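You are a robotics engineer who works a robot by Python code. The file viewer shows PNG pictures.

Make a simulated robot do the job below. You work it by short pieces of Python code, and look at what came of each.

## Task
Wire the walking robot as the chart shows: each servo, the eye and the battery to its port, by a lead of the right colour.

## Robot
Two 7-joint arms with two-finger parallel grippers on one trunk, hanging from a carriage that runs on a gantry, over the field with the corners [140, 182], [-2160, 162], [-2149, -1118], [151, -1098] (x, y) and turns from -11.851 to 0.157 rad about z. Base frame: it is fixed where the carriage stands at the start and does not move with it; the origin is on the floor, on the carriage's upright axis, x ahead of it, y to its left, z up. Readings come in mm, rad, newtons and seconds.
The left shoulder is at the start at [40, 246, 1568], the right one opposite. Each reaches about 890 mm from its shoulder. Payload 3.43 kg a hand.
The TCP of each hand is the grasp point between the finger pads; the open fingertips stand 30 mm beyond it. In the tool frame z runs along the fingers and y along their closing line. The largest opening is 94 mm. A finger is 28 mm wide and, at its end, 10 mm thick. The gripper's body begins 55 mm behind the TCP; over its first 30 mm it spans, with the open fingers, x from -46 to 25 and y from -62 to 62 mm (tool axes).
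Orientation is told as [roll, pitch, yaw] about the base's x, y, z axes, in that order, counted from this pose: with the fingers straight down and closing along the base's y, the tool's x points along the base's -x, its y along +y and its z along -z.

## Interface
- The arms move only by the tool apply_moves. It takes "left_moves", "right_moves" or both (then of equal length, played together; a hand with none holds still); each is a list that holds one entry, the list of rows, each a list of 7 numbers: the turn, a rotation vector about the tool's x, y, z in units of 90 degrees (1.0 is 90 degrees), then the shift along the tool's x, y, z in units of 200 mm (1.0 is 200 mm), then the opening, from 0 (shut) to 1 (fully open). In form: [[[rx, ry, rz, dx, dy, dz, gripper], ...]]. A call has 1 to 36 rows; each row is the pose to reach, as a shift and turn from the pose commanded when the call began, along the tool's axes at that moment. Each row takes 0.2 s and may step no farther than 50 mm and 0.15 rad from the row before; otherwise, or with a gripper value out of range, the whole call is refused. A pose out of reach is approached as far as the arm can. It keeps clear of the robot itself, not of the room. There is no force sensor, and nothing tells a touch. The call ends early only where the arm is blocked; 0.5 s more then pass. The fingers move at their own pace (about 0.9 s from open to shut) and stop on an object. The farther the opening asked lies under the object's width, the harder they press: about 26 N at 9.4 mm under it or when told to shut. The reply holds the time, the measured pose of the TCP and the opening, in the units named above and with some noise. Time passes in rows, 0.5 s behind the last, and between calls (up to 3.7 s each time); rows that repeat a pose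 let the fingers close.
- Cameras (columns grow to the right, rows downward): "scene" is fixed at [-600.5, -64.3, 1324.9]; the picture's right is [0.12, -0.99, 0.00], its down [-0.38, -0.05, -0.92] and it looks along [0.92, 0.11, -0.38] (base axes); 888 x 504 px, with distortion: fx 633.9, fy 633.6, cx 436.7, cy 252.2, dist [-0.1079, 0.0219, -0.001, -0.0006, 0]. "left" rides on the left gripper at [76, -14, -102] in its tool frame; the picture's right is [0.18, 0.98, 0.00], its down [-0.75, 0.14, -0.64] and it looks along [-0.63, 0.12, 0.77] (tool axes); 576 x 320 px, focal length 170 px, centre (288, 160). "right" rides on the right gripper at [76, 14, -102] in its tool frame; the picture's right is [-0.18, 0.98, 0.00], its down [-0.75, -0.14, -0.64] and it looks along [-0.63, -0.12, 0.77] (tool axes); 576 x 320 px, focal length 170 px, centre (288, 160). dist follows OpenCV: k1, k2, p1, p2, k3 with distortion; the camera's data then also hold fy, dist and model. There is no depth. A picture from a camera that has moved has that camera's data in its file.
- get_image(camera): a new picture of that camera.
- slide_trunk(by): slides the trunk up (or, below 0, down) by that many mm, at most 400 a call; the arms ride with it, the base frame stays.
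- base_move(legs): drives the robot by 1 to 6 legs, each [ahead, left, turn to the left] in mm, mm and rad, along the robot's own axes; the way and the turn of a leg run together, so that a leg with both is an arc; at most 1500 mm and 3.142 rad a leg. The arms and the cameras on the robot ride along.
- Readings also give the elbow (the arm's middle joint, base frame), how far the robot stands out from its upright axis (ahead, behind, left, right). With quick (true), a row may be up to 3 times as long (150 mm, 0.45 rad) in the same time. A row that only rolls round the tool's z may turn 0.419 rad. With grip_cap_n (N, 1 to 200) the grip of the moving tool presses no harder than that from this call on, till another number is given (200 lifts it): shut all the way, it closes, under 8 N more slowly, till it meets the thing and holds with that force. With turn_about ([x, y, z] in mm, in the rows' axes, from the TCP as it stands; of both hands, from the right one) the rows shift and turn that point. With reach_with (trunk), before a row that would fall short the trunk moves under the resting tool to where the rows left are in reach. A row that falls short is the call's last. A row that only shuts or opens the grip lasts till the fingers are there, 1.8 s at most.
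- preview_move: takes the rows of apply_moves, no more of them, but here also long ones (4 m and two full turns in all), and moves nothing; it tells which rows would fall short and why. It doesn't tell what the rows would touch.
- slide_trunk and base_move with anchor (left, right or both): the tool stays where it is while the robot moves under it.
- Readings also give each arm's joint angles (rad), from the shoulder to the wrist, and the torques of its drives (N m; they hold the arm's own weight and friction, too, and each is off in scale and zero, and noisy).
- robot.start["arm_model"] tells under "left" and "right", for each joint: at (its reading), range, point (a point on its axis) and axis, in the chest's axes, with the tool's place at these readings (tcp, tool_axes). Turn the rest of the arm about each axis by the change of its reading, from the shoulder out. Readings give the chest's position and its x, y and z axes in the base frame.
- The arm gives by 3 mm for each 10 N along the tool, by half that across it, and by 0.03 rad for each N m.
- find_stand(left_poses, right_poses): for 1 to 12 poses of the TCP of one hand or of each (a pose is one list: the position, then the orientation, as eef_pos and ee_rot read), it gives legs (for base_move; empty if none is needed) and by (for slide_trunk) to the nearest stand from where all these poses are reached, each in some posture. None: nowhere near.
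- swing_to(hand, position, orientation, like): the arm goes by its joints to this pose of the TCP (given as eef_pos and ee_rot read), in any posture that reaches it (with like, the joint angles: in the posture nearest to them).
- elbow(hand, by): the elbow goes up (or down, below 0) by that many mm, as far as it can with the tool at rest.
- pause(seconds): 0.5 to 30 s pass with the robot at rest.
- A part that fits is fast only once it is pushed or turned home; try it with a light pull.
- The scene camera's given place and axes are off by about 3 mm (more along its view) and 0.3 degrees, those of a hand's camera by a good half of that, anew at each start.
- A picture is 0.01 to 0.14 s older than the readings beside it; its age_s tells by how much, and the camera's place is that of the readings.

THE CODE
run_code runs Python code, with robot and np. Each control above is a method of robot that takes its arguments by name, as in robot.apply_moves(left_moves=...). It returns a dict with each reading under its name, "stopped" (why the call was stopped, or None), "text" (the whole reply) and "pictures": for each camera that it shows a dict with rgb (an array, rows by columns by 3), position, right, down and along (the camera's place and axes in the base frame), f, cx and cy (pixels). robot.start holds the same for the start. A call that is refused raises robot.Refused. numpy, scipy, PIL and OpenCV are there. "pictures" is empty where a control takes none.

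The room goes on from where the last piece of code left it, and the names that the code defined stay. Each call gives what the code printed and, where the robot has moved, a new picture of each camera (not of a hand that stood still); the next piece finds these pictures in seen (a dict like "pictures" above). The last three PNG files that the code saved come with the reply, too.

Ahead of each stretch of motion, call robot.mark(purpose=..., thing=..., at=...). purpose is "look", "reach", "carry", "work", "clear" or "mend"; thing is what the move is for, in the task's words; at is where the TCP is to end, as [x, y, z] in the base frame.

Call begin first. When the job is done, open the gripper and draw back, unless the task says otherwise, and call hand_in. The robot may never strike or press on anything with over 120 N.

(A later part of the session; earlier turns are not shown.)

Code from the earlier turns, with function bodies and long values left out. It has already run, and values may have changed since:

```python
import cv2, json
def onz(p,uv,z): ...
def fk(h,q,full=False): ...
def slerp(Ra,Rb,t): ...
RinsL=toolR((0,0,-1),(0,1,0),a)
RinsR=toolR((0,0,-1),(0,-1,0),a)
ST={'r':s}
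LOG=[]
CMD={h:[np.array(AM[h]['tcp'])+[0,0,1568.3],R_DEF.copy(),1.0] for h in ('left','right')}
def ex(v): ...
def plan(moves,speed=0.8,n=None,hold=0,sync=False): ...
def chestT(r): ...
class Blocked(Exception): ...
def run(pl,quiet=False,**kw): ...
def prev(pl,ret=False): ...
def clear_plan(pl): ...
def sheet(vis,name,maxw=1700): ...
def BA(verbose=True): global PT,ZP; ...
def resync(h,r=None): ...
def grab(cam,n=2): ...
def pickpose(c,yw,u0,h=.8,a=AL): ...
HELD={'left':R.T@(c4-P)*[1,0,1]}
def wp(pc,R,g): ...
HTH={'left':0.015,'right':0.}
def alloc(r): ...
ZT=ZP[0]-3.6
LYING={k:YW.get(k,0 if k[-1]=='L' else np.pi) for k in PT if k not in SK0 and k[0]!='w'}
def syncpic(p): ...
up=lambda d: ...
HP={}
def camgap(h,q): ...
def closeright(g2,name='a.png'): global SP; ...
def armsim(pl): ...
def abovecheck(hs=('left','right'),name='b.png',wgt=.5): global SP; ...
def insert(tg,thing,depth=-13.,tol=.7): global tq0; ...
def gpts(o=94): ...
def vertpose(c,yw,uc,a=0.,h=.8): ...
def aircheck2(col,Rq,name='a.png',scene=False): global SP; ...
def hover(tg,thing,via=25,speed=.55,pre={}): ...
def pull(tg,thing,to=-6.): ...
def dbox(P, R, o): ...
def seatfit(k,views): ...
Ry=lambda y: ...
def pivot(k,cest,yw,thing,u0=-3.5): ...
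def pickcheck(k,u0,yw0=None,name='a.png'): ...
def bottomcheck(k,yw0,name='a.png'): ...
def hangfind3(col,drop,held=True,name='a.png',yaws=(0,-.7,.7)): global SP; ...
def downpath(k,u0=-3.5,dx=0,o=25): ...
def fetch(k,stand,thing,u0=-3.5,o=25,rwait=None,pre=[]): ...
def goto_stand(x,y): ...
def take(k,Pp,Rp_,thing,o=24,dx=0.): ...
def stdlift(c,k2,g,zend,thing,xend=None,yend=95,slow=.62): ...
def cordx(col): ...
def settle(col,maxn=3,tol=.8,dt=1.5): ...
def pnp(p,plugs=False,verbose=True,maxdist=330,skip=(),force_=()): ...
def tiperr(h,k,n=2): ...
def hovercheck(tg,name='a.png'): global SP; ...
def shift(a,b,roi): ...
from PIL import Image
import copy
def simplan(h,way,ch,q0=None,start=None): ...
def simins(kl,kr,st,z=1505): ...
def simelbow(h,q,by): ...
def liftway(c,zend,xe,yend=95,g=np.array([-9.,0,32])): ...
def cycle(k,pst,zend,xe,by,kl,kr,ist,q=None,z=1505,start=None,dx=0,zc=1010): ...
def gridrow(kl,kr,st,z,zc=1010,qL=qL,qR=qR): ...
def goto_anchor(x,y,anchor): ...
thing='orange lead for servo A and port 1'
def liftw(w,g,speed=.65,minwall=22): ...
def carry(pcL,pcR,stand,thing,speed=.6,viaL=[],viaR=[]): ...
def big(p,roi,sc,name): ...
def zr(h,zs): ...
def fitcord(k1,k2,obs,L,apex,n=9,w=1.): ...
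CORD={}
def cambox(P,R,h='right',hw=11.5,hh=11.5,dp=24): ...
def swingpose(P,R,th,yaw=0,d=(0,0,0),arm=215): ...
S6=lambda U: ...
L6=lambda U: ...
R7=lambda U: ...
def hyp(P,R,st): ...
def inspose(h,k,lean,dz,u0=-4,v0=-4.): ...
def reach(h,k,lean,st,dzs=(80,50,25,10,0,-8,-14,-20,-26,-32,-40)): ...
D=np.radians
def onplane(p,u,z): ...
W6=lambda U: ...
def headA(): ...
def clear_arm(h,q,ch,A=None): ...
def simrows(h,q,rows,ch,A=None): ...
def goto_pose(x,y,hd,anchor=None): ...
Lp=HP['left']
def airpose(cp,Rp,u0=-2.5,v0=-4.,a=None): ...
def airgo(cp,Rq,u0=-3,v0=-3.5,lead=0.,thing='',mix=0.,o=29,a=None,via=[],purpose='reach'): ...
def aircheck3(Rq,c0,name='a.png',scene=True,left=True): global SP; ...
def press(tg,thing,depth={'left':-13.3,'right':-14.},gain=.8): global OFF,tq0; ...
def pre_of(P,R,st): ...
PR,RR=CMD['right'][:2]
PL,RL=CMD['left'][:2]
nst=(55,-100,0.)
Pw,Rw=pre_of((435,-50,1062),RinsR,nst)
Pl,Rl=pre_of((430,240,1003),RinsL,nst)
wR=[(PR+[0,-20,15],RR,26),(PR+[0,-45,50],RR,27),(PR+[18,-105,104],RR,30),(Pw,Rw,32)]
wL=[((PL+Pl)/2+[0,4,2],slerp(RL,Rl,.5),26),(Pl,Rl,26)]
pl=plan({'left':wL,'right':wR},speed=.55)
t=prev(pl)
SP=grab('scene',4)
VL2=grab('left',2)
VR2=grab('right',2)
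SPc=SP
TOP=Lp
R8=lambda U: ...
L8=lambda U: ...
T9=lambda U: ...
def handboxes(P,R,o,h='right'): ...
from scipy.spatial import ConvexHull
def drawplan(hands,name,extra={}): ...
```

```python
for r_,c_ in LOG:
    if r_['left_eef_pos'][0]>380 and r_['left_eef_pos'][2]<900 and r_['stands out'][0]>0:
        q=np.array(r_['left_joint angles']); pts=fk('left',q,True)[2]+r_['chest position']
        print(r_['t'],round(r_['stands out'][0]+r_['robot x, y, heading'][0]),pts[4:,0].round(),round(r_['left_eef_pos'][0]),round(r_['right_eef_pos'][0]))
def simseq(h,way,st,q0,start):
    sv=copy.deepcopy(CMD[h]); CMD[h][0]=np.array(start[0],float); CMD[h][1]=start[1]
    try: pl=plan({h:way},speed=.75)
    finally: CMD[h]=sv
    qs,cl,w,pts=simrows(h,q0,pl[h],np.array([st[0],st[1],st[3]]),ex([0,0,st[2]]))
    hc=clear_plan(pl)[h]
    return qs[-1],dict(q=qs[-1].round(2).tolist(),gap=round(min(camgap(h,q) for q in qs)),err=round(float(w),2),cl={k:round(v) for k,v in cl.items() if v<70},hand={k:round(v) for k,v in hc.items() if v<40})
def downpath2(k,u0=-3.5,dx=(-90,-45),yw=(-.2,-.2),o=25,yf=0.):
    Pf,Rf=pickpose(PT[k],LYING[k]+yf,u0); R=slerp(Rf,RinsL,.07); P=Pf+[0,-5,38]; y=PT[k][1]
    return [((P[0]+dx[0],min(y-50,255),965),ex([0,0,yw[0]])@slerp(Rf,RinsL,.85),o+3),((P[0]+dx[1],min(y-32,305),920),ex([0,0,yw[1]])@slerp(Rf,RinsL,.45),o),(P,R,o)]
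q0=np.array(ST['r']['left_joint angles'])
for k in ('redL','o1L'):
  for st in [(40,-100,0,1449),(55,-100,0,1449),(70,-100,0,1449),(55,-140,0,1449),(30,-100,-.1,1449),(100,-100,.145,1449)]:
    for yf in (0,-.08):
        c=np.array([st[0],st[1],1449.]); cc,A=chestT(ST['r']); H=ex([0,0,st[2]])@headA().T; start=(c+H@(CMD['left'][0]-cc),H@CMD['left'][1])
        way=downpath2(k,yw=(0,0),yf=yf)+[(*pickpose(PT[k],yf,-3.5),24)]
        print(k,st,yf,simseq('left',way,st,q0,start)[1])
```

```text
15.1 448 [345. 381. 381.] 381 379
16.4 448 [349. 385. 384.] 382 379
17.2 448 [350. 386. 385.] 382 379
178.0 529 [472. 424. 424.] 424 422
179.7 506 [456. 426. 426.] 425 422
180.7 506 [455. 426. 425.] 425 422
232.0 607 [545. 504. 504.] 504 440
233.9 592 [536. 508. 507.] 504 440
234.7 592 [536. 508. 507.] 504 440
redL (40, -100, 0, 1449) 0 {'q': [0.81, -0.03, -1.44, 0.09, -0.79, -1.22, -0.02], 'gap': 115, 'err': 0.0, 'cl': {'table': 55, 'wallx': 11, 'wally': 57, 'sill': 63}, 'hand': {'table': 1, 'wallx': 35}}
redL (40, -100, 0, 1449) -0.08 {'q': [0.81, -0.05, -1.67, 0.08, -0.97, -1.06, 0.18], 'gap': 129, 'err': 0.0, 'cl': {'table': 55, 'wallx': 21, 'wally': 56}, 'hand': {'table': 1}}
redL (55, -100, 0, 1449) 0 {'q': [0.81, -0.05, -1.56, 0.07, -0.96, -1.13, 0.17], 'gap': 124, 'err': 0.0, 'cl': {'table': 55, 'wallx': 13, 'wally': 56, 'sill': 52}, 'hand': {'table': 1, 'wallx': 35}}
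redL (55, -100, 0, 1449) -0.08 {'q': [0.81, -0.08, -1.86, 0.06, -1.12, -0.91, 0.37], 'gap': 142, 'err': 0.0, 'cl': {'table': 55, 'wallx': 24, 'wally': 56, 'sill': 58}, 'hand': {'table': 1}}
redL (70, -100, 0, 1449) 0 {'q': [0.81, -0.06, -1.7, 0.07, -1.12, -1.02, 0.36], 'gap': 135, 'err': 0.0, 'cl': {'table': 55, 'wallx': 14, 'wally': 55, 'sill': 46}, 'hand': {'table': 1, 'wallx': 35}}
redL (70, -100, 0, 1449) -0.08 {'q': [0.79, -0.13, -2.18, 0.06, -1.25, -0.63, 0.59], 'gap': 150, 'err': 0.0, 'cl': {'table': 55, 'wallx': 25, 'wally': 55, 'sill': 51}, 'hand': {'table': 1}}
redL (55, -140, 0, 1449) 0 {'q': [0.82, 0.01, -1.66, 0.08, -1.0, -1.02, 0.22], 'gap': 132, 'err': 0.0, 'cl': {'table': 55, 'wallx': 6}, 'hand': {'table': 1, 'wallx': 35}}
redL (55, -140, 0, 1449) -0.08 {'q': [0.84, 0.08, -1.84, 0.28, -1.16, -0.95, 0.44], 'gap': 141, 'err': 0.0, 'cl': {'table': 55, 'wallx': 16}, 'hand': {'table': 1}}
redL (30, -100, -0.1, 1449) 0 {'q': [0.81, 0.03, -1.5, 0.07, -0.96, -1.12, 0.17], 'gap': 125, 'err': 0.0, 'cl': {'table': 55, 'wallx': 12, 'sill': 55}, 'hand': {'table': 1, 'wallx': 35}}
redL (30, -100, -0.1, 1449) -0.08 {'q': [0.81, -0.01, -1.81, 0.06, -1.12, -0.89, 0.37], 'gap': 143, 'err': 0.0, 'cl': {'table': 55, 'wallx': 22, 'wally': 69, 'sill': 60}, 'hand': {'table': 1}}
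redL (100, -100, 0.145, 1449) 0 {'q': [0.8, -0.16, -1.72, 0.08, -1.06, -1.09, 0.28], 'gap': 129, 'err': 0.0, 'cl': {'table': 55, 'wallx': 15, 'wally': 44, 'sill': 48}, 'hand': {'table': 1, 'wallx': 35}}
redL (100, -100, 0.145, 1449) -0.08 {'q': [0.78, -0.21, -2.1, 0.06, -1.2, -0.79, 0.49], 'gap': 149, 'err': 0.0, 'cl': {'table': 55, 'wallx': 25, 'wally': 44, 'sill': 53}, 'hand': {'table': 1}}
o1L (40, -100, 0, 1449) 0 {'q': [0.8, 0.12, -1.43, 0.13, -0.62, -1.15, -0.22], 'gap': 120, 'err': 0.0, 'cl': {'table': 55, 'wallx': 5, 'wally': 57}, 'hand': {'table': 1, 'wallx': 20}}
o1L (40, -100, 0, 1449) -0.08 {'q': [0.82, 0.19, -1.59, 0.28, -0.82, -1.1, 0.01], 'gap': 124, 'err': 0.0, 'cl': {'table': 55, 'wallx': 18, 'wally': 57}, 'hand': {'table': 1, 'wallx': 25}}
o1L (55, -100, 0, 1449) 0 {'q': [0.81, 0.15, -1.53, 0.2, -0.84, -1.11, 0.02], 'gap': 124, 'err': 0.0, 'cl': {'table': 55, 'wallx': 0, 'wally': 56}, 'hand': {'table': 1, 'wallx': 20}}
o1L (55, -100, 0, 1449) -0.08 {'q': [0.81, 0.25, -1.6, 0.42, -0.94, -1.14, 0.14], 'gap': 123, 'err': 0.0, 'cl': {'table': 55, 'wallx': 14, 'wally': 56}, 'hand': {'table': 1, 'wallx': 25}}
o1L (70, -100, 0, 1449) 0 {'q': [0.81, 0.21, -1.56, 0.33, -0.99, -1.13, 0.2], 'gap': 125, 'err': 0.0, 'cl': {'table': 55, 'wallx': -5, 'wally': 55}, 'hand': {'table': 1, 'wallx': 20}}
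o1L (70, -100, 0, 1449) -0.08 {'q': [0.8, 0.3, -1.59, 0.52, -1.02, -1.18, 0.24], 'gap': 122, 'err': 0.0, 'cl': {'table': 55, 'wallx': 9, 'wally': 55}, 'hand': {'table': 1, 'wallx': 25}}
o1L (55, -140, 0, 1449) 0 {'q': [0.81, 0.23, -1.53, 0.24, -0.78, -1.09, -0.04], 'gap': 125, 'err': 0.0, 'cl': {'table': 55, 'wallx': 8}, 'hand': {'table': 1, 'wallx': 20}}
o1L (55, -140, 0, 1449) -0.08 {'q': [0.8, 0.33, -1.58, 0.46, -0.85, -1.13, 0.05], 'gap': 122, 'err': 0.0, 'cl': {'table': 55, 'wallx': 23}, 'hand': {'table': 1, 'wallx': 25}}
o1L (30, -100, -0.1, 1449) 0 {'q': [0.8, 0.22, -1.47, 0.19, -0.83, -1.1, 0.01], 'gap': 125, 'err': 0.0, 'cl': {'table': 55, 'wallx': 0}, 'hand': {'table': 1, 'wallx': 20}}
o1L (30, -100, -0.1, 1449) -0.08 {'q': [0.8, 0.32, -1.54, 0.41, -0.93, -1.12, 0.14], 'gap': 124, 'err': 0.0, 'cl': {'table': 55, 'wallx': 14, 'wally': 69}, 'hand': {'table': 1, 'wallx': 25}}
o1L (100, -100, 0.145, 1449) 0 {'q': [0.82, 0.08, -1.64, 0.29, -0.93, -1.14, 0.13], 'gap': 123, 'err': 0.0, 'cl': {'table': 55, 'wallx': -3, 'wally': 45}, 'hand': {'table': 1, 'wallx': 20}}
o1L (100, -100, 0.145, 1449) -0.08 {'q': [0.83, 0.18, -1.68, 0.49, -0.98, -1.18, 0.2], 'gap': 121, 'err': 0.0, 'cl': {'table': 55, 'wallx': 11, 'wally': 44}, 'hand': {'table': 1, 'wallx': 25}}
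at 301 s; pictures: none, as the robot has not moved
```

```python
def simx(h,way,st,q0,start,speed=.75):
    sv=copy.deepcopy(CMD[h]); CMD[h][0]=np.array(start[0],float); CMD[h][1]=start[1]
    try: pl=plan({h:way},speed=speed)
    finally: CMD[h]=sv
    A=ex([0,0,st[2]]); ch=np.array([st[0],st[1],st[3]]); qs,cl,w,pts=simrows(h,q0,pl[h],ch,A)
    xs=np.array([(fk(h,q,True)[2]@A.T+ch)[4,0] for q in qs]); return qs,xs,w,min(camgap(h,q) for q in qs),cl
def downpath3(k,u0=-3.5,o=25,yf=0.,dx=(-110,-85,-45)):
    Pf,Rf=pickpose(PT[k],LYING[k]+yf,u0); P=Pf+[0,-4,30]; y=PT[k][1]
    return [((P[0]+dx[0],min(y-45,255),965),slerp(Rf,RinsL,.8),o+3),((P[0]+dx[1],min(y-38,290),925),slerp(Rf,RinsL,.42),o),((P[0]+dx[2],P[1]-8,893),slerp(Rf,RinsL,.1),o),(P,Rf,o)]
def startat(st,h='left'):
    c=np.array([st[0],st[1],st[3]]); cc,A=chestT(ST['r']); H=ex([0,0,st[2]])@headA().T; return (c+H@(CMD[h][0]-cc),H@CMD[h][1])
for k in ('redL','o1L'):
  for st in [(10,-100,0,1449),(25,-100,0,1449),(40,-100,0,1449),(55,-100,0,1449),(40,-140,0,1449),(25,-140,0,1449),(0,-100,0,1410)]:
    for yf in (0,-.06):
        way=downpath3(k,yf=yf)+[(*pickpose(PT[k],yf,-3.5),24)]
        qs,xs,w,gap,cl=simx('left',way,st,q0,startat(st)); print(k,st,yf,'err',round(w,3),'gap',round(gap),xs[-9:].round().astype(int).tolist(),xs.max().round(),qs[-1].round(2))
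```

```text
redL (10, -100, 0, 1449) 0 err 0.0 gap 107 [490, 496, 500, 505, 512, 526, 528, 506, 488] 528.0 [ 0.75  0.01 -1.24  0.18 -0.19 -1.36 -0.62]
redL (10, -100, 0, 1449) -0.06 err 0.0 gap 112 [484, 489, 493, 498, 504, 520, 527, 510, 499] 527.0 [ 0.79  0.   -1.37  0.14 -0.51 -1.27 -0.33]
redL (25, -100, 0, 1449) 0 err 0.0 gap 109 [491, 496, 501, 505, 511, 528, 542, 525, 515] 542.0 [ 0.79 -0.   -1.34  0.13 -0.58 -1.3  -0.25]
redL (25, -100, 0, 1449) -0.06 err 0.0 gap 117 [485, 490, 494, 498, 503, 520, 539, 525, 516] 539.0 [ 0.81 -0.03 -1.49  0.09 -0.74 -1.19 -0.08]
redL (40, -100, 0, 1449) 0 err 0.149 gap 156 [493, 497, 501, 505, 510, 528, 534, 521, 520] 534.0 [ 0.94 -0.09 -2.52  0.36 -1.37 -0.2   0.93]
redL (40, -100, 0, 1449) -0.06 err 0.0 gap 126 [487, 491, 494, 498, 502, 520, 545, 538, 531] 545.0 [ 0.81 -0.05 -1.61  0.07 -0.92 -1.1   0.12]
redL (55, -100, 0, 1449) 0 err 0.025 gap 124 [494, 498, 502, 505, 510, 527, 533, 552, 545] 552.0 [ 0.81 -0.05 -1.56  0.06 -0.96 -1.13  0.17]
redL (55, -100, 0, 1449) -0.06 err 0.0 gap 137 [488, 492, 495, 498, 502, 519, 535, 546, 542] 546.0 [ 0.81 -0.07 -1.77  0.07 -1.08 -0.98  0.32]
redL (40, -140, 0, 1449) 0 err 0.0 gap 122 [492, 499, 505, 511, 518, 537, 555, 543, 534] 555.0 [ 0.81  0.03 -1.51  0.09 -0.83 -1.13  0.02]
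redL (40, -140, 0, 1449) -0.06 err 0.0 gap 134 [486, 492, 498, 503, 510, 528, 542, 538, 533] 542.0 [ 0.82 -0.   -1.72  0.07 -0.96 -0.98  0.17]
redL (25, -140, 0, 1449) 0 err 0.0 gap 115 [491, 498, 504, 511, 519, 536, 545, 528, 518] 545.0 [ 0.8   0.05 -1.39  0.12 -0.63 -1.22 -0.21]
redL (25, -140, 0, 1449) -0.06 err 0.0 gap 124 [484, 491, 497, 503, 511, 528, 540, 528, 519] 540.0 [ 0.82  0.03 -1.56  0.1  -0.78 -1.1  -0.04]
redL (0, -100, 0, 1410) 0 err 0.157 gap 164 [485, 489, 493, 497, 503, 520, 526, 515, 512] 526.0 [ 1.02 -0.09 -2.53  0.36 -1.4  -0.15  0.87]
redL (0, -100, 0, 1410) -0.06 err 0.116 gap 122 [479, 483, 486, 490, 495, 512, 541, 532, 525] 541.0 [ 0.89 -0.04 -1.54  0.08 -0.94 -1.14  0.05]
o1L (10, -100, 0, 1449) 0 err 0.025 gap 117 [499, 507, 515, 523, 530, 542, 528, 491, 482] 542.0 [ 0.7   0.23 -1.17  0.39 -0.   -1.35 -0.86]
o1L (10, -100, 0, 1449) -0.06 err 0.0 gap 121 [491, 498, 506, 513, 520, 533, 531, 507, 487] 533.0 [ 0.75  0.13 -1.26  0.18 -0.12 -1.21 -0.75]
o1L (25, -100, 0, 1449) 0 err 0.0 gap 118 [502, 510, 518, 527, 537, 551, 545, 524, 508] 551.0 [ 0.77  0.13 -1.28  0.17 -0.3  -1.23 -0.56]
o1L (25, -100, 0, 1449) -0.06 err 0.0 gap 122 [494, 501, 509, 517, 526, 540, 546, 527, 516] 546.0 [ 0.8   0.12 -1.46  0.14 -0.56 -1.12 -0.29]
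o1L (40, -100, 0, 1449) 0 err 0.0 gap 120 [504, 512, 520, 529, 539, 556, 559, 542, 532] 559.0 [ 0.8   0.11 -1.43  0.12 -0.62 -1.14 -0.22]
o1L (40, -100, 0, 1449) -0.06 err 0.0 gap 130 [496, 504, 512, 520, 530, 547, 558, 542, 534] 558.0 [ 0.82  0.09 -1.62  0.1  -0.78 -1.02 -0.04]
o1L (55, -100, 0, 1449) 0 err 0.0 gap 129 [506, 514, 521, 530, 540, 559, 570, 556, 548] 570.0 [ 0.81  0.08 -1.58  0.08 -0.82 -1.04  0.01]
o1L (55, -100, 0, 1449) -0.06 err 0.0 gap 142 [498, 506, 514, 522, 531, 550, 565, 554, 547] 565.0 [ 0.82  0.05 -1.82  0.07 -0.95 -0.87  0.19]
o1L (40, -140, 0, 1449) 0 err 0.0 gap 123 [497, 505, 514, 522, 531, 546, 555, 538, 527] 555.0 [ 0.79  0.18 -1.42  0.15 -0.55 -1.11 -0.3 ]
o1L (40, -140, 0, 1449) -0.06 err 0.0 gap 122 [489, 496, 504, 512, 520, 535, 546, 536, 529] 546.0 [ 0.81  0.23 -1.56  0.26 -0.72 -1.07 -0.1 ]
o1L (25, -140, 0, 1449) 0 err 0.0 gap 122 [495, 503, 511, 519, 527, 541, 543, 518, 496] 543.0 [ 0.74  0.19 -1.2   0.18 -0.09 -1.19 -0.78]
o1L (25, -140, 0, 1449) -0.06 err 0.0 gap 124 [487, 494, 501, 508, 516, 530, 539, 523, 510] 539.0 [ 0.79  0.18 -1.44  0.15 -0.48 -1.09 -0.38]
o1L (0, -100, 0, 1410) 0 err 0.0 gap 118 [499, 506, 513, 521, 531, 549, 550, 533, 524] 550.0 [ 0.88  0.11 -1.37  0.12 -0.6  -1.19 -0.33]
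o1L (0, -100, 0, 1410) -0.06 err 0.0 gap 127 [492, 499, 506, 514, 523, 541, 547, 535, 527] 547.0 [ 0.9   0.09 -1.55  0.1  -0.78 -1.06 -0.14]
at 301 s; pictures: none, as the robot has not moved
```

```python
def liftway3(c,zend,xe,xm,yend=95):
    y=c[1]; return [((c[0]-2,y-2,845),.03),(((c[0]+xm)/2,y-20,878),.3),((xm+2,min(y-58,255),920),.7),((xm,min(y-115,190),zend-95),1),((xm-3,yend+22,zend-45),1),((xe,yend,zend),1)]
st=(20,-100,0,1449); k='redL'
way=downpath3(k,o=24)+[(*pickpose(PT[k],0,-3.5),24)]
qs,xs,w,gap,cl=simx('left',way,st,q0,startat(st)); print(xs.round(),w,gap,cl)
g_=np.array([-9.,0,31.5]); lw=[wp(pc,slerp(way[-1][1],RinsL,f),g_)+(0,) for pc,f in liftway3(PT[k],1065,420,488)]
qs2,xs,w,gap,cl=simx('left',lw,st,qs[-1],way[-1],.62); print(xs.round(),w,gap,cl)
assert xs.max()<548
def fetch3(k,st,thing,u0=-3.5,o=24,rw=(420,-50,950),dx=(-110,-85,-45),yf=0.):
    robot.mark(purpose='reach',thing=thing,at=pickpose(PT[k],LYING[k],u0)[0].tolist())
    if st: goto_pose(*st[:3])
    resync('left'); resync('right')
    pl=plan({'left':downpath3(k,u0,o,yf,dx),'right':[(rw,RinsR,32)]},speed=.7); t=prev(pl); a=armsim(pl); cl=clear_plan(pl); ca=simrows('left',np.array(ST['r']['left_joint angles']),pl['left'],ST['r']['chest position'])[1]; print(cl,a,ca,t)
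    if 'every row' not in t or 'short' in t or a['left'][2]<78 or min(cl['left'].values())<12 or min(cl['right'].values())<12 or ca['wallx']<28: raise Blocked('plan')
    r=run(pl); print('reaches x',r['stands out'][0]+r['robot x, y, heading'][0]); return pickcheck(k,u0)
thing='red lead for the battery and port BAT'
Pp,Rp_=fetch3('redL',st,thing)
```

```text
[395. 404. 416. 427. 436. 444. 453. 461. 469. 477. 485. 491. 496. 501. 505. 511. 527. 538. 519. 508.] 5.6955143494484205e-05 108.04105186001865 {'table': 55, 'wallx': 37, 'wally': 56, 'sill': 49, 'walker': 176, 'chart': 154}
[520. 541. 554. 557. 555. 551. 546. 541. 536. 530. 524. 518. 513. 508. 503. 500. 496. 494. 491. 489. 487. 485. 484. 483. 481. 469. 447. 426. 419.] 7.682708062176563e-05 110.62414056796929 {'table': 64, 'wallx': 18, 'wally': 78, 'sill': 105, 'walker': 202, 'chart': 179}
Traceback (most recent call last):
  File "code153", line 8, in <module>
    assert xs.max()<548
           ^^^^^^^^^^^^
AssertionError
at 301 s; pictures: none, as the robot has not moved
```

```python
def liftway3(c,zend,xe,xm,yend=95):
    y=c[1]; return [((c[0]-3,y-2,840),.0),((c[0]+(xm-c[0])*.5,y-9,860),.05),((xm+4,y-24,886),.28),((xm-2,min(y-58,262),925),.7),((xm,min(y-112,200),zend-95),1),((xm,yend+22,zend-45),1),((xe,yend,zend),1)]
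lw=[wp(pc,slerp(way[-1][1],RinsL,f),g_)+(0,) for pc,f in liftway3(PT[k],1065,420,476)]
qs2,xs,w,gap,cl=simx('left',lw,st,qs[-1],way[-1],.62); print(xs.round(),w,gap,cl)
assert xs.max()<543
def fetch3(k,st,thing,u0=-3.5,o=24,rw=(420,-50,950),dx=(-110,-85,-45),yf=0.):
    robot.mark(purpose='reach',thing=thing,at=pickpose(PT[k],LYING[k],u0)[0].tolist())
    if st: goto_pose(*st[:3])
    resync('left'); resync('right')
    pl=plan({'left':downpath3(k,u0,o,yf,dx),'right':[(rw,RinsR,32)]},speed=.7); t=prev(pl); a=armsim(pl); cl=clear_plan(pl); ca=simrows('left',np.array(ST['r']['left_joint angles']),pl['left'],ST['r']['chest position'])[1]; print(cl,a,ca,t)
    if 'every row' not in t or 'short' in t or a['left'][2]<78 or min(cl['left'].values())<12 or min(cl['right'].values())<12 or ca['wallx']<28: raise Blocked('plan')
    r=run(pl); print('reaches x',r['stands out'][0]+r['robot x, y, heading'][0]); return pickcheck(k,u0)
thing='red lead for the battery and port BAT'
Pp,Rp_=fetch3('redL',st,thing)
```

```text
[516. 535. 542. 528. 512. 500. 490. 482. 474. 465. 457. 448. 439. 431. 424. 418. 414. 410. 406. 404. 404. 415. 415. 408. 410. 401. 377. 352. 343.] 0.19444092870245847 73.89475467341563 {'table': 62, 'wallx': 33, 'wally': 244, 'sill': 89, 'walker': 145, 'chart': 167}
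left [ 397.8  234.6 1002.4] err [-1.64 -1.2   0.5 ] rot err [-0.  0. -2.] open 25.8 q [0.548, 1.244, -0.983, 1.751, -1.04, 0.15, 0.332] el [147.3, 457.4, 1344.7]
right [ 400.   -51.5 1062.9] err [-2.84  2.73  2.  ] rot err [-5.  4. -7.] open 31.7 q [1.141, 0.44, -1.555, 1.861, -0.981, -0.284, 1.225] el [345.6, -464.7, 1314.4]
t 302.5 chest [22.3, -102.6, 1447.6] stopped None
[[1.0, -0.0055, 0.0003], [0.0055, 1.0, -0.0001], [-0.0003, 0.0001, 1.0]]
{'left': {'table': 31, 'wallx': 35, 'wally': 207, 'sill': 220, 'walker': 116, 'chart': 110}, 'right': {'table': 98, 'wallx': 148, 'wally': 608, 'sill': 86, 'walker': 136, 'chart': 422}} {'left': ([0.88, -0.04, -1.5, 0.08, -0.99, -1.17, 0.13], [324.0, 99.0, 1233.0], 121), 'right': ([1.0, 0.36, -1.66, 1.55, -0.76, -0.25, 0.93], [335.0, -442.0, 1268.0], 178)} {'table': 85, 'wallx': 30, 'wally': 59, 'sill': 49, 'walker': 176, 'chart': 158} every row is in reach
left [530.2 252.7 879.5] err [-2.71  1.55  1.32] rot err [-0. -3. -4.] open 24.0 q [0.878, -0.019, -1.511, 0.113, -1.035, -1.171, 0.175] el [325.1, 107.9, 1233.0]
right [418.8 -49.4 950.4] err [-1.2  0.6  0.4] rot err [-3.  3. -6.] open 31.7 q [0.995, 0.365, -1.653, 1.55, -0.771, -0.25, 0.935] el [333.9, -440.8, 1265.5]
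t 308.2 chest [22.6, -102.6, 1447.3] stopped None
reaches x 584.6
left pnp [-1.07 -0.05  0.14 -0.    0.43  0.41] [('b2L', [-0.8, -0.1])] ['b1L', 'b2L', 'o1L']
redL [533.29 277.64 823.85] 0.04 move [  4.09   2.92 -31.24]
at 308 s; pictures: scene, right, left, a.png
```

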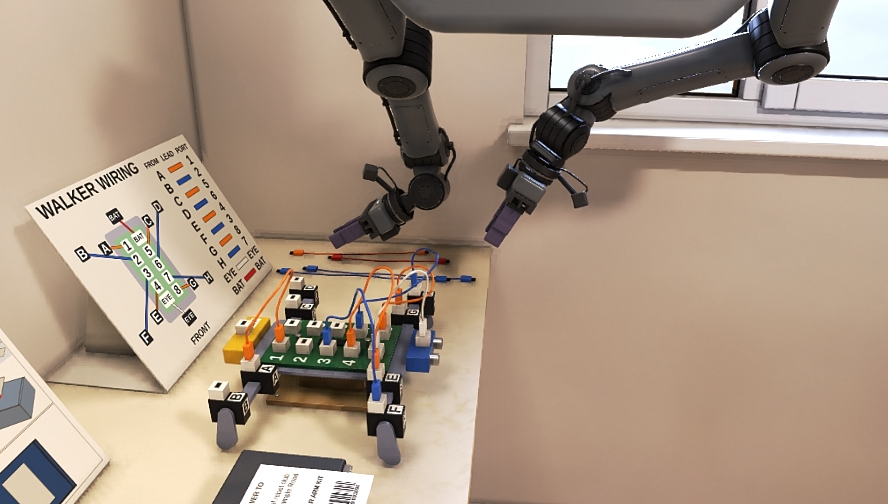

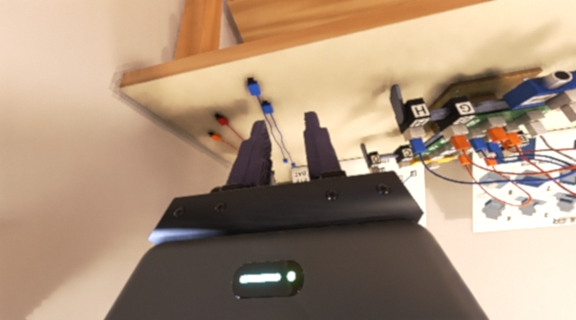

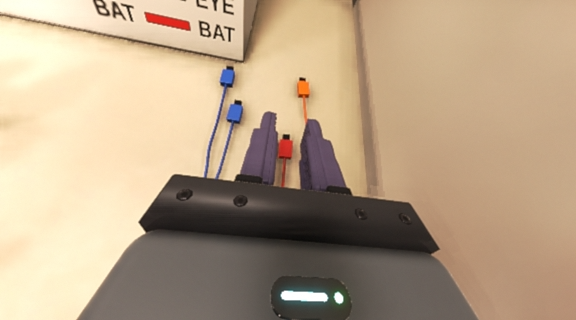

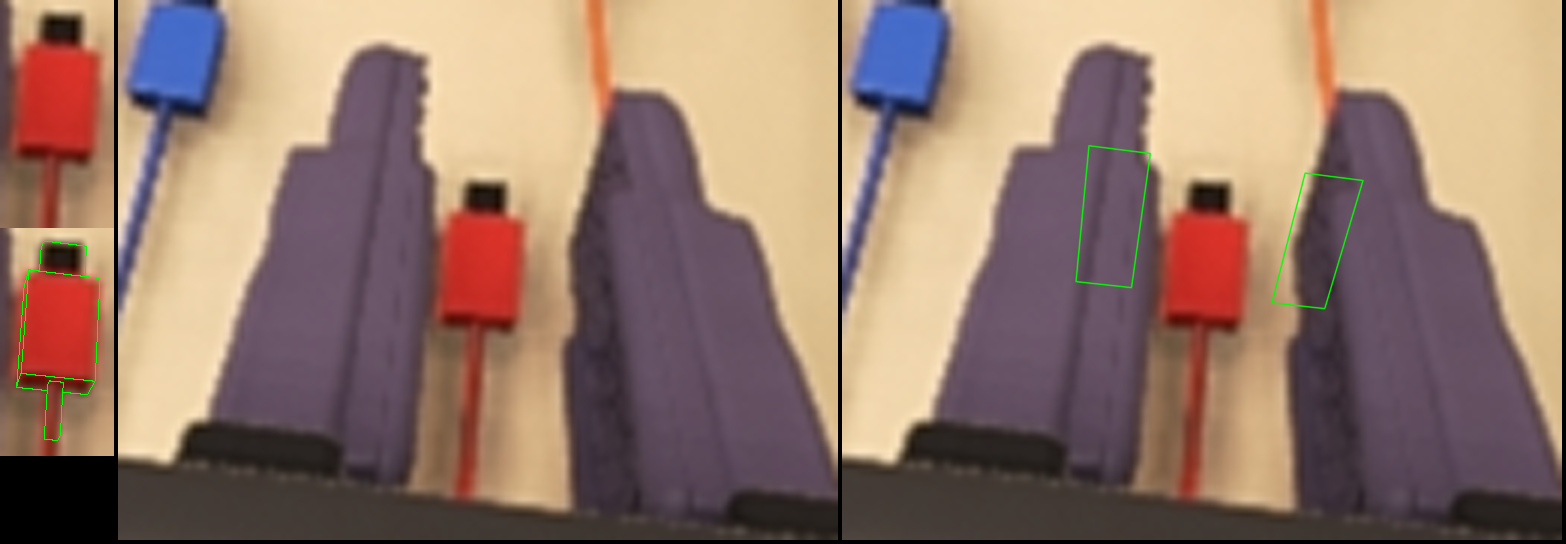

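```python
p=HP['left']; print([onz(p,u,ZT+1.2).round(1) for u in ((304,100),(305.5,112),(306.5,122))])
Pp,Rp_=pickpose(PT['redL'],0.01,-3.5); q1=np.array(ST['r']['left_joint angles']); c_=ST['r']['chest position']; st=(c_[0],c_[1],-.005,c_[2])
syncpic(p); qs,xs,w,gap,cl=simx('left',[(Pp+up(14),Rp_,24),(Pp,Rp_,24)],st,q1,CMD['left'][:2],.33); print(xs.round(),w,gap,qs[-1].round(2))
c=PT['redL']; y=c[1]
cands={'a':[((531,y-2,843),.02),((512,y-18,878),.25),((490,220,920),.7),((488,163,970),1),((485,117,1020),1),((420,95,1065),1)],
'b':[((531,y-2,841),.0),((512,y-8,868),.12),((492,y-22,895),.4),((484,225,930),.75),((484,168,975),1),((480,117,1020),1),((420,95,1065),1)],
'c':[((531,y-2,841),.0),((508,y-4,866),.1),((486,y-12,895),.35),((478,240,935),.75),((478,178,980),1),((478,120,1022),1),((420,95,1065),1)],
'd':[((530,y-2,840),.0),((505,y-2,862),.08),((480,y-6,890),.3),((470,250,935),.7),((474,190,985),1),((474,122,1025),1),((420,95,1065),1)]}
for n,w_ in cands.items():
    lw=[wp(pc,slerp(Rp_,RinsL,f),g_)+(0,) for pc,f in w_]
    qs2,xs,w,gap,cl=simx('left',lw,st,qs[-1],(Pp,Rp_),.62); print(n,xs[:14].round().astype(int).tolist(),round(w,3),round(gap),qs2[-1].round(2),'q4 min',qs2[:,3].min().round(2))
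```

```text
[array([550.2, 349.4, 821.5]), array([553.2, 332. , 821.5]), array([555.2, 318.1, 821.5])]
[540. 531. 522. 515.] 5.12191639192771e-05 108.51794632796373 [ 0.79  0.01 -1.32  0.14 -0.56 -1.31 -0.27]
a [525, 544, 558, 559, 554, 549, 544, 539, 534, 528, 523, 517, 511, 506] 0.0 112 [ 1.06  1.16 -1.36  2.01 -1.04  0.08  0.78] q4 min 0.12
b [523, 541, 555, 547, 539, 534, 530, 525, 520, 516, 511, 507, 502, 498] 0.0 110 [ 1.3   1.16 -1.67  2.03 -0.92  0.12  0.81] q4 min 0.11
c [523, 541, 552, 537, 532, 527, 522, 517, 513, 509, 504, 500, 495, 491] 0.0 110 [ 1.32  1.16 -1.68  2.03 -0.92  0.12  0.82] q4 min 0.11
d [523, 541, 548, 530, 524, 518, 513, 509, 505, 500, 495, 491, 486, 482] 0.0 110 [ 1.37  1.16 -1.75  2.03 -0.89  0.13  0.82] q4 min 0.12
at 308 s; pictures: none, as the robot has not moved
```

```python
c,g=take('redL',Pp,Rp_,thing,o=24); print('reaches x',ST['r']['stands out'][0]+ST['r']['robot x, y, heading'][0])
def dolift(w,g,k2,thing,speed=.6,minwall=26):
    LYING.pop(k2,None); pl=liftw(w,g+[.5,0,.4],speed=speed,minwall=minwall); cl=clear_plan(pl)['left']
    if min(v for k,v in cl.items() if k!='table')<12 or armsim(pl)['left'][2]<85: raise Blocked('clearance')
    robot.mark(purpose='carry',thing=thing,at=pl['left'][-1][0].tolist()); return run(pl)
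y=c[1]; w=[((c[0]-3,y-1,835),0),((c[0]-22,y-1,848),.02),((485,y-4,878),.22),((473,250,930),.66),((476,190,983),1),((476,122,1025),1),((420,95,1065),1)]
r=dolift(w,g,'redR',thing)
```

```text
{'left': ([0.79, 0.01, -1.32, 0.13, -0.56, -1.31, -0.27], [311.0, 115.0, 1215.0], 109)} every row is in reach
[0.768, 0.042, -1.269, 0.206, -0.45, -1.361, -0.374] 24.0
c1 height 0.31 u0 -2.97 side -0.56 yaw diff 0.032 g [-9.68 -0.56 30.92]
opening 12.8
reaches x 583.6
31 {'left': {'table': 6, 'wallx': 33, 'wally': 212, 'sill': 185, 'walker': 148, 'chart': 112}} {'left': ([-0.01, -0.37, 0.27, 2.08, 0.29, -1.98, -2.09], [89.0, 28.0, 1129.0], 74)} left hand would fall short: row 23, 24, 25, 26, 27, 28, 29, 30, 31 (row 23: joint 6 at its end (1 is at the shoulder); short by 3.0 mm and 0.017 rad; another posture of the arm reaches the last pose; with reach_with the robot looks for a place from which the rows are in reach)
Traceback (most recent call last):
  File "code156", line 7, in <module>
    r=dolift(w,g,'redR',thing)
  File "code156", line 3, in dolift
    LYING.pop(k2,None); pl=liftw(w,g+[.5,0,.4],speed=speed,minwall=minwall); cl=clear_plan(pl)['left']
                           ~~~~~^^^^^^^^^^^^^^^^^^^^^^^^^^^^^^^^^^^^^^^^^^^
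  File "code113", line 5, in liftw
    pl=_lw(w,g,speed); cl=simrows('left',np.array(ST['r']['left_joint angles']),pl['left'],ST['r']['chest position'])[1]; print('arm clearance',cl)
  File "code64", line 9, in liftw
    if 'every row' not in t: raise Blocked(t)
                             ^^^^^^^^^^^^^^^^
Blocked: left hand would fall short: row 23, 24, 25, 26, 27, 28, 29, 30, 31 (row 23: joint 6 at its end (1 is at the shoulder); short by 3.0 mm and 0.017 rad; another posture of the arm reaches the last pose; with reach_with the robot looks for a place from which the rows are in reach)
at 310 s; pictures: scene, left, a.png
```

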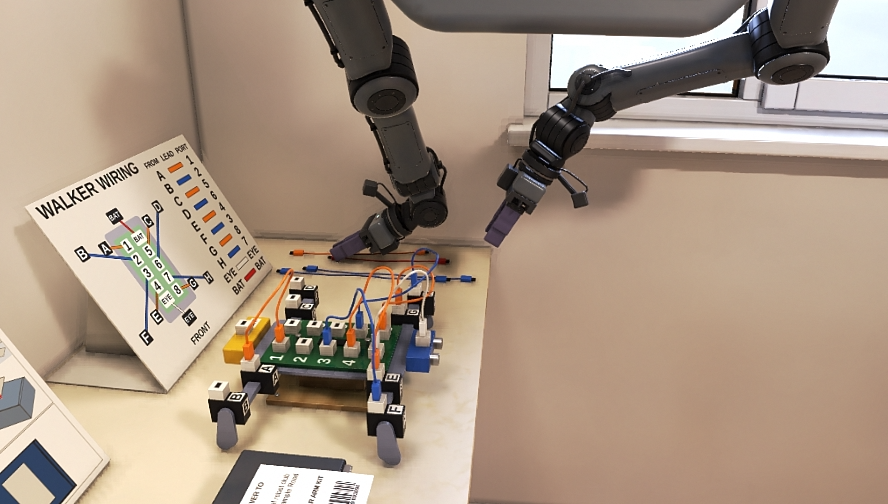

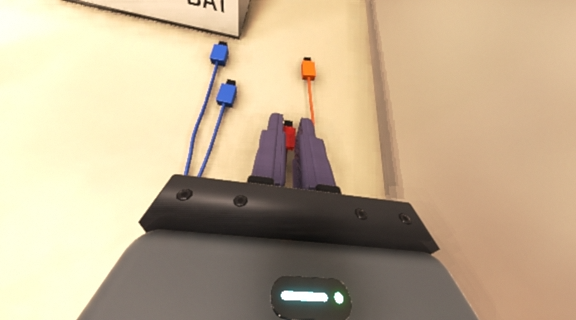

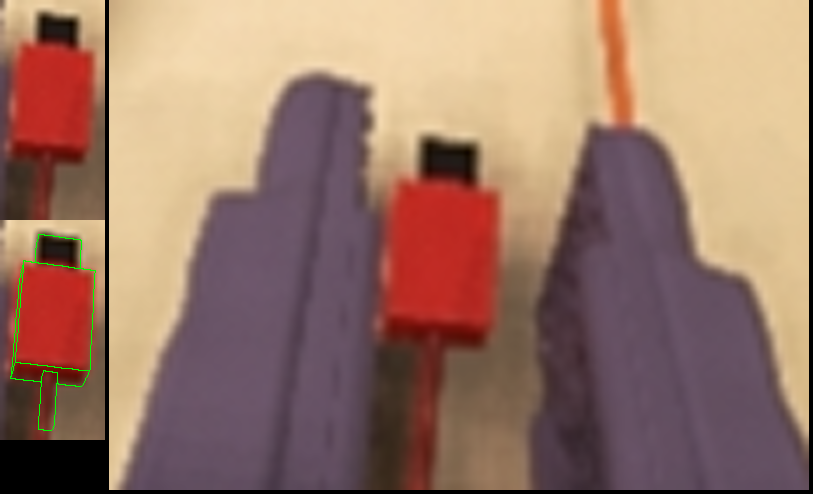

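```python
q1=np.array(ST['r']['left_joint angles']); Ps,Rs=CMD['left'][:2]; gg=(g+[.5,0,.4])*[1,0,1]
tail=[((476,190,985),1),((476,122,1025),1),((420,95,1065),1)]
cands={'d':[((530,y-2,840),.0),((505,y-2,862),.08),((480,y-6,890),.3),((470,250,935),.7)],
'c':[((531,y-2,841),.0),((508,y-4,866),.1),((486,y-12,895),.35),((478,240,935),.75)],
'f':[((530,y,837),.02),((508,y+2,856),.12),((486,y-2,890),.38),((476,250,935),.75)],
'g':[((530,y+1,836),.03),((506,y+4,852),.14),((484,y+2,885),.40),((474,255,932),.75)],
'h':[((529,y+1,834),.03),((503,y+5,848),.15),((482,y+4,882),.42),((474,258,932),.76)]}
for n,w_ in cands.items():
    lw=[wp(pc,slerp(Rs,RinsL,f),gg)+(0,) for pc,f in w_+tail]
    qs2,xs,w,gap,cl=simx('left',lw,st,q1,(Ps,Rs),.6); pl=plan({'left':lw},speed=.6)
    print(n,xs[:10].round().astype(int).tolist(),round(w,3),round(gap),qs2[-1].round(2),'q4',qs2[:8,3].round(2),clear_plan(pl)['left']['table'],prev(pl)[:60])
```

```text
d [519, 534, 538, 534, 516, 503, 491, 481, 471, 461] 0.201 73 [-0.01 -0.37  0.27  2.08  0.29 -1.98 -2.09] q4 [0.25 0.38 0.59 0.75 0.94 1.07 1.17 1.24] 6 left hand would fall short: row 23, 24, 25, 26, 27, 28, 29, 
c [520, 534, 542, 543, 527, 513, 501, 491, 481, 472] 0.201 75 [-0.01 -0.37  0.27  2.08  0.29 -1.98 -2.09] q4 [0.25 0.37 0.56 0.7  0.89 1.02 1.12 1.2 ] 6 every row is in reach
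f [522, 536, 539, 538, 533, 519, 507, 495, 484, 473] 0.201 79 [-0.01 -0.37  0.27  2.08  0.29 -1.98 -2.09] q4 [0.26 0.41 0.59 0.73 0.86 0.99 1.1  1.18] 6 every row is in reach
g [522, 536, 538, 536, 534, 524, 511, 499, 487, 475] 0.201 81 [-0.01 -0.37  0.27  2.08  0.29 -1.98 -2.09] q4 [0.27 0.42 0.6  0.74 0.85 0.97 1.07 1.15] 5 every row is in reach
h [522, 534, 536, 533, 531, 527, 516, 504, 491, 478] 0.201 82 [-0.01 -0.37  0.27  2.08  0.29 -1.98 -2.09] q4 [0.27 0.42 0.59 0.73 0.84 0.95 1.05 1.13] 4 every row is in reach
at 310 s; pictures: scene
```

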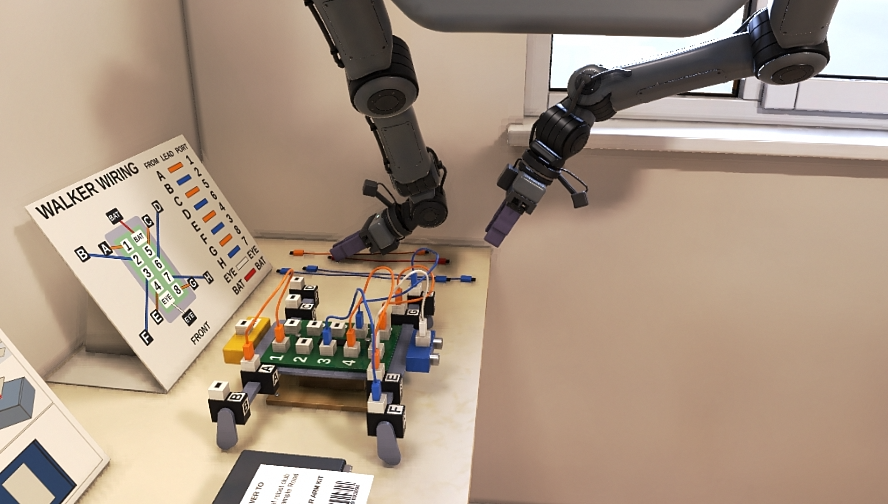

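```python
res=[]
for dx1 in (3,8):
  for dx2 in (12,22,32):
    for f1,f2,f3 in ((.03,.14,.4),(.06,.22,.5),(.1,.3,.58)):
      for dy in (-10,0,10):
        for z1,z2,z3 in ((836,852,885),(842,865,900)):
            w_=[((533-dx1,y+dy*.3,z1+f1*30),f1),((533-dx2,y+dy,z2+f2*30),f2),((488,y+dy-5,z3),f3),((480,250,938),.8)]
            lw=[wp(pc,slerp(Rs,RinsL,f),gg)+(0,) for pc,f in w_+tail]
            qs2,xs,w,gap,cl=simx('left',lw,st,q1,(Ps,Rs),.6)
            if w<.01 and qs2[-1,1]>0: res.append((xs.max(),qs2[:,5].min(),w_,gap,qs2[-1].round(2)))
res.sort(key=lambda t:t[0]); print(len(res))
for t in res[:14]: print(round(t[0]),round(t[1],2),[(np.round(a).tolist(),b) for a,b in t[2]][:3],round(t[3]),t[4])
```

```text
38
538 -1.35 [([525.0, 280.0, 838.0], 0.06), ([501.0, 287.0, 859.0], 0.22), ([488.0, 282.0, 885.0], 0.5)] 105 [ 0.5   0.96 -0.59  1.97 -1.43 -0.09  0.67]
540 -1.35 [([525.0, 280.0, 839.0], 0.1), ([501.0, 287.0, 861.0], 0.3), ([488.0, 282.0, 885.0], 0.58)] 105 [ 0.5   0.96 -0.59  1.97 -1.43 -0.09  0.67]
541 -1.35 [([525.0, 277.0, 839.0], 0.1), ([501.0, 277.0, 861.0], 0.3), ([488.0, 272.0, 885.0], 0.58)] 105 [ 0.5   0.96 -0.59  1.97 -1.43 -0.09  0.67]
541 -1.35 [([525.0, 280.0, 838.0], 0.06), ([511.0, 287.0, 859.0], 0.22), ([488.0, 282.0, 885.0], 0.5)] 105 [ 0.5   0.96 -0.59  1.97 -1.43 -0.09  0.67]
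541 -1.36 [([525.0, 274.0, 839.0], 0.1), ([501.0, 267.0, 861.0], 0.3), ([488.0, 262.0, 885.0], 0.58)] 105 [ 0.5   0.96 -0.59  1.97 -1.43 -0.09  0.67]
541 -1.35 [([530.0, 280.0, 838.0], 0.06), ([501.0, 287.0, 859.0], 0.22), ([488.0, 282.0, 885.0], 0.5)] 105 [ 0.5   0.96 -0.59  1.97 -1.43 -0.09  0.67]
541 -1.35 [([525.0, 280.0, 839.0], 0.1), ([511.0, 287.0, 861.0], 0.3), ([488.0, 282.0, 885.0], 0.58)] 105 [ 0.5   0.96 -0.59  1.97 -1.43 -0.09  0.67]
541 -1.36 [([525.0, 277.0, 838.0], 0.06), ([511.0, 277.0, 859.0], 0.22), ([488.0, 272.0, 885.0], 0.5)] 105 [ 0.5   0.96 -0.59  1.97 -1.43 -0.09  0.67]
542 -1.35 [([525.0, 277.0, 839.0], 0.1), ([511.0, 277.0, 861.0], 0.3), ([488.0, 272.0, 885.0], 0.58)] 105 [ 0.5   0.96 -0.59  1.97 -1.43 -0.09  0.67]
542 -1.36 [([525.0, 274.0, 839.0], 0.1), ([511.0, 267.0, 861.0], 0.3), ([488.0, 262.0, 885.0], 0.58)] 105 [ 0.5   0.96 -0.59  1.97 -1.43 -0.09  0.67]
543 -1.35 [([530.0, 280.0, 838.0], 0.06), ([511.0, 287.0, 859.0], 0.22), ([488.0, 282.0, 885.0], 0.5)] 105 [ 0.5   0.96 -0.59  1.97 -1.43 -0.09  0.67]
543 -1.35 [([530.0, 280.0, 839.0], 0.1), ([501.0, 287.0, 861.0], 0.3), ([488.0, 282.0, 885.0], 0.58)] 105 [ 0.5   0.96 -0.59  1.97 -1.43 -0.09  0.67]
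543 -1.36 [([530.0, 277.0, 838.0], 0.06), ([511.0, 277.0, 859.0], 0.22), ([488.0, 272.0, 885.0], 0.5)] 105 [ 0.5   0.96 -0.59  1.97 -1.43 -0.09  0.67]
543 -1.35 [([530.0, 277.0, 839.0], 0.1), ([501.0, 277.0, 861.0], 0.3), ([488.0, 272.0, 885.0], 0.58)] 105 [ 0.5   0.96 -0.59  1.97 -1.43 -0.09  0.67]
at 310 s; pictures: none, as the robot has not moved
```

```python
w=[((525,278,839),.1),((503,280,861),.3),((488,275,887),.58),((480,250,938),.8)]+tail
r=dolift(w,g,'redR',thing)
```

```text
30 {'left': {'table': 2, 'wallx': 33, 'wally': 196, 'sill': 185, 'walker': 160, 'chart': 103}} {'left': ([0.5, 0.96, -0.59, 1.96, -1.43, -0.09, 0.67], [188.0, 411.0, 1277.0], 105)} every row is in reach
arm clearance {'table': 59, 'wallx': 34, 'wally': 102, 'sill': 125, 'walker': 194, 'chart': 142}
left [ 419.8  120.4 1087.7] err [-0.2   1.79  0.17] rot err [ 4.  2. -2.] open 12.7 q [0.74, 1.089, -0.946, 1.986, -1.227, 0.009, 0.721] el [197.1, 431.0, 1327.6]
t 316.8 chest [22.7, -102.6, 1447.3] stopped None
at 317 s; pictures: scene, left
```

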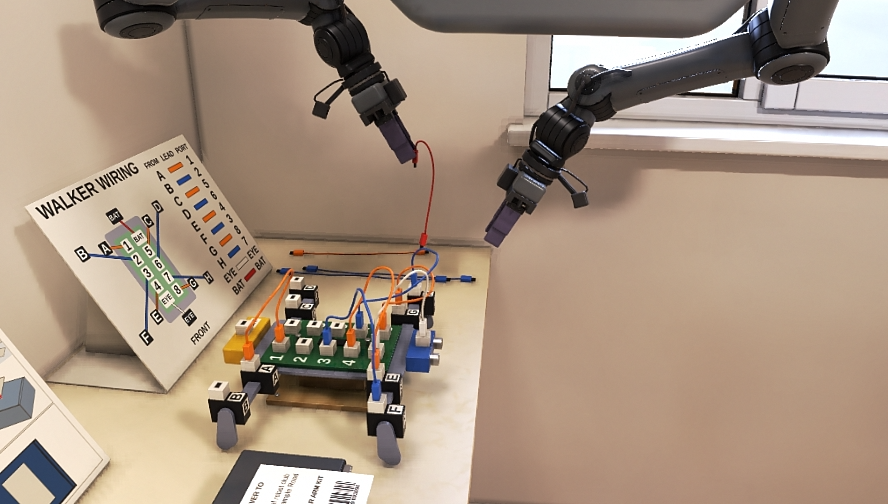

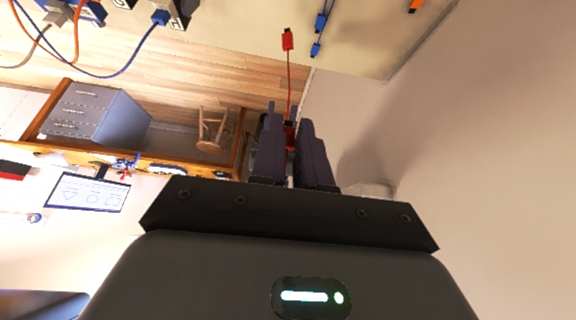

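```python
settle('r',tol=.5); cp,Rq=hangfind3('r',147,yaws=(0,),name='b.png'); print(cp,HELD,HTH)
```

```text
cord 17.26 17.53 t 319.3
left held [-8.47 -0.21 30.57] th 0.011 tip [ 0.3  -0.21 45.37] sd [0.16 0.11 0.2  0.02] 9.1
  try 0 9.0 [424.48  63.86 918.07] yaw 0.42 u [-0.04  0.02 -1.  ]
[424.48  63.86 918.07] {'left': array([-8.47, -0.21, 30.57]), 'right': array([-6.4 ,  0.18, 30.04])} {'left': np.float64(0.011000774811870813), 'right': np.float64(-0.03114828322836745)}
at 319 s; pictures: scene, b.png
```

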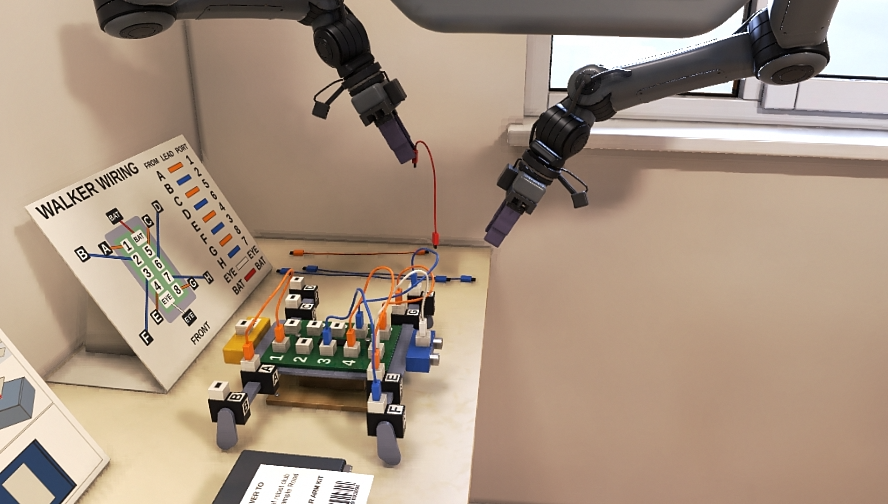

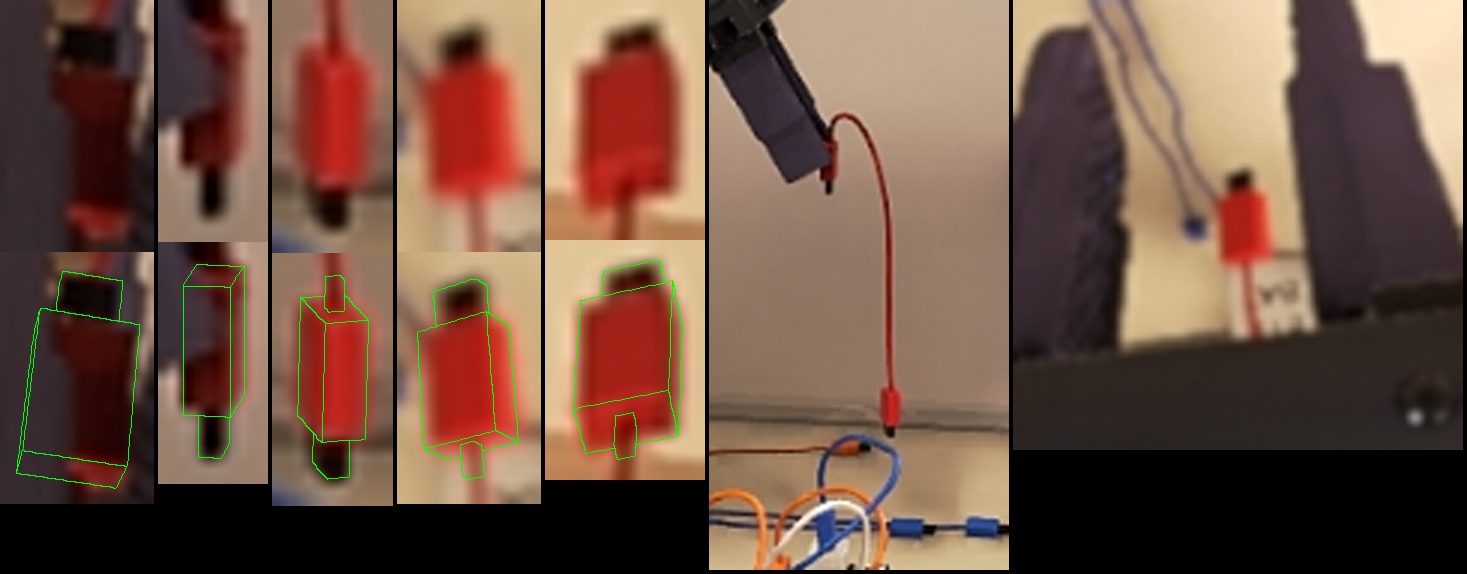

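```python
cp1,Rq1=hangfind3('r',147,held=False,yaws=(.4,),name='b.png'); print(ST['r']['t'],cp1-cp)
P_,R_=airpose(cp1,Rq1,-3,-3.5); pl=plan({'right':[(P_+Rq1[:,2]*30,R_,30),(P_,R_,29)]},speed=.5); ca=simrows('right',np.array(ST['r']['right_joint angles']),pl['right'],ST['r']['chest position'])[1]; print(ca); assert min(ca.values())>20
cp,Rq=airgo(cp1,Rq1,u0=-3.2,v0=-3.5,lead=1.,thing=thing)
cp,Rq2,g2,th2=aircheck3(Rq,cp)
```

```text
try 0.4 9.0 [424.47  63.84 918.07] yaw 0.43 u [-0.04  0.02 -1.  ]
319.3 [-0.02 -0.02  0.  ]
{'table': 192, 'wallx': 77, 'wally': 564, 'sill': 26, 'walker': 205, 'chart': 424}
{'right': {'table': 85, 'wallx': 95, 'wally': 503, 'sill': 46, 'walker': 125, 'chart': 319}} {'right': ([1.09, -0.06, -1.76, 0.99, -0.89, 0.17, 0.58], [357.0, -299.0, 1286.0], 179)} every row is in reach
right [431.9  45.8 939.4] err [-1.84 -0.39 -0.1 ] rot err [ 4. -8.  3.] open 28.7 q [1.08, -0.052, -1.744, 0.995, -0.89, 0.155, 0.562] el [354.2, -300.6, 1288.0]
t 321.7 chest [22.7, -102.6, 1447.3] stopped None
[np.float64(9.2), np.float64(10.0), np.float64(9.2)]
plug [427.37  60.29 917.52   0.02   0.04   0.01] g [-0.56 -1.33 27.3 ] u0 -4.7 v0 -9.2 th 0.023 rot off (plug axes) [ 0.    0.04 -0.  ] [0.05 0.09 0.07 0.01 0.01 0.  ]
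at 322 s; pictures: scene, right, b.png, a.png
```

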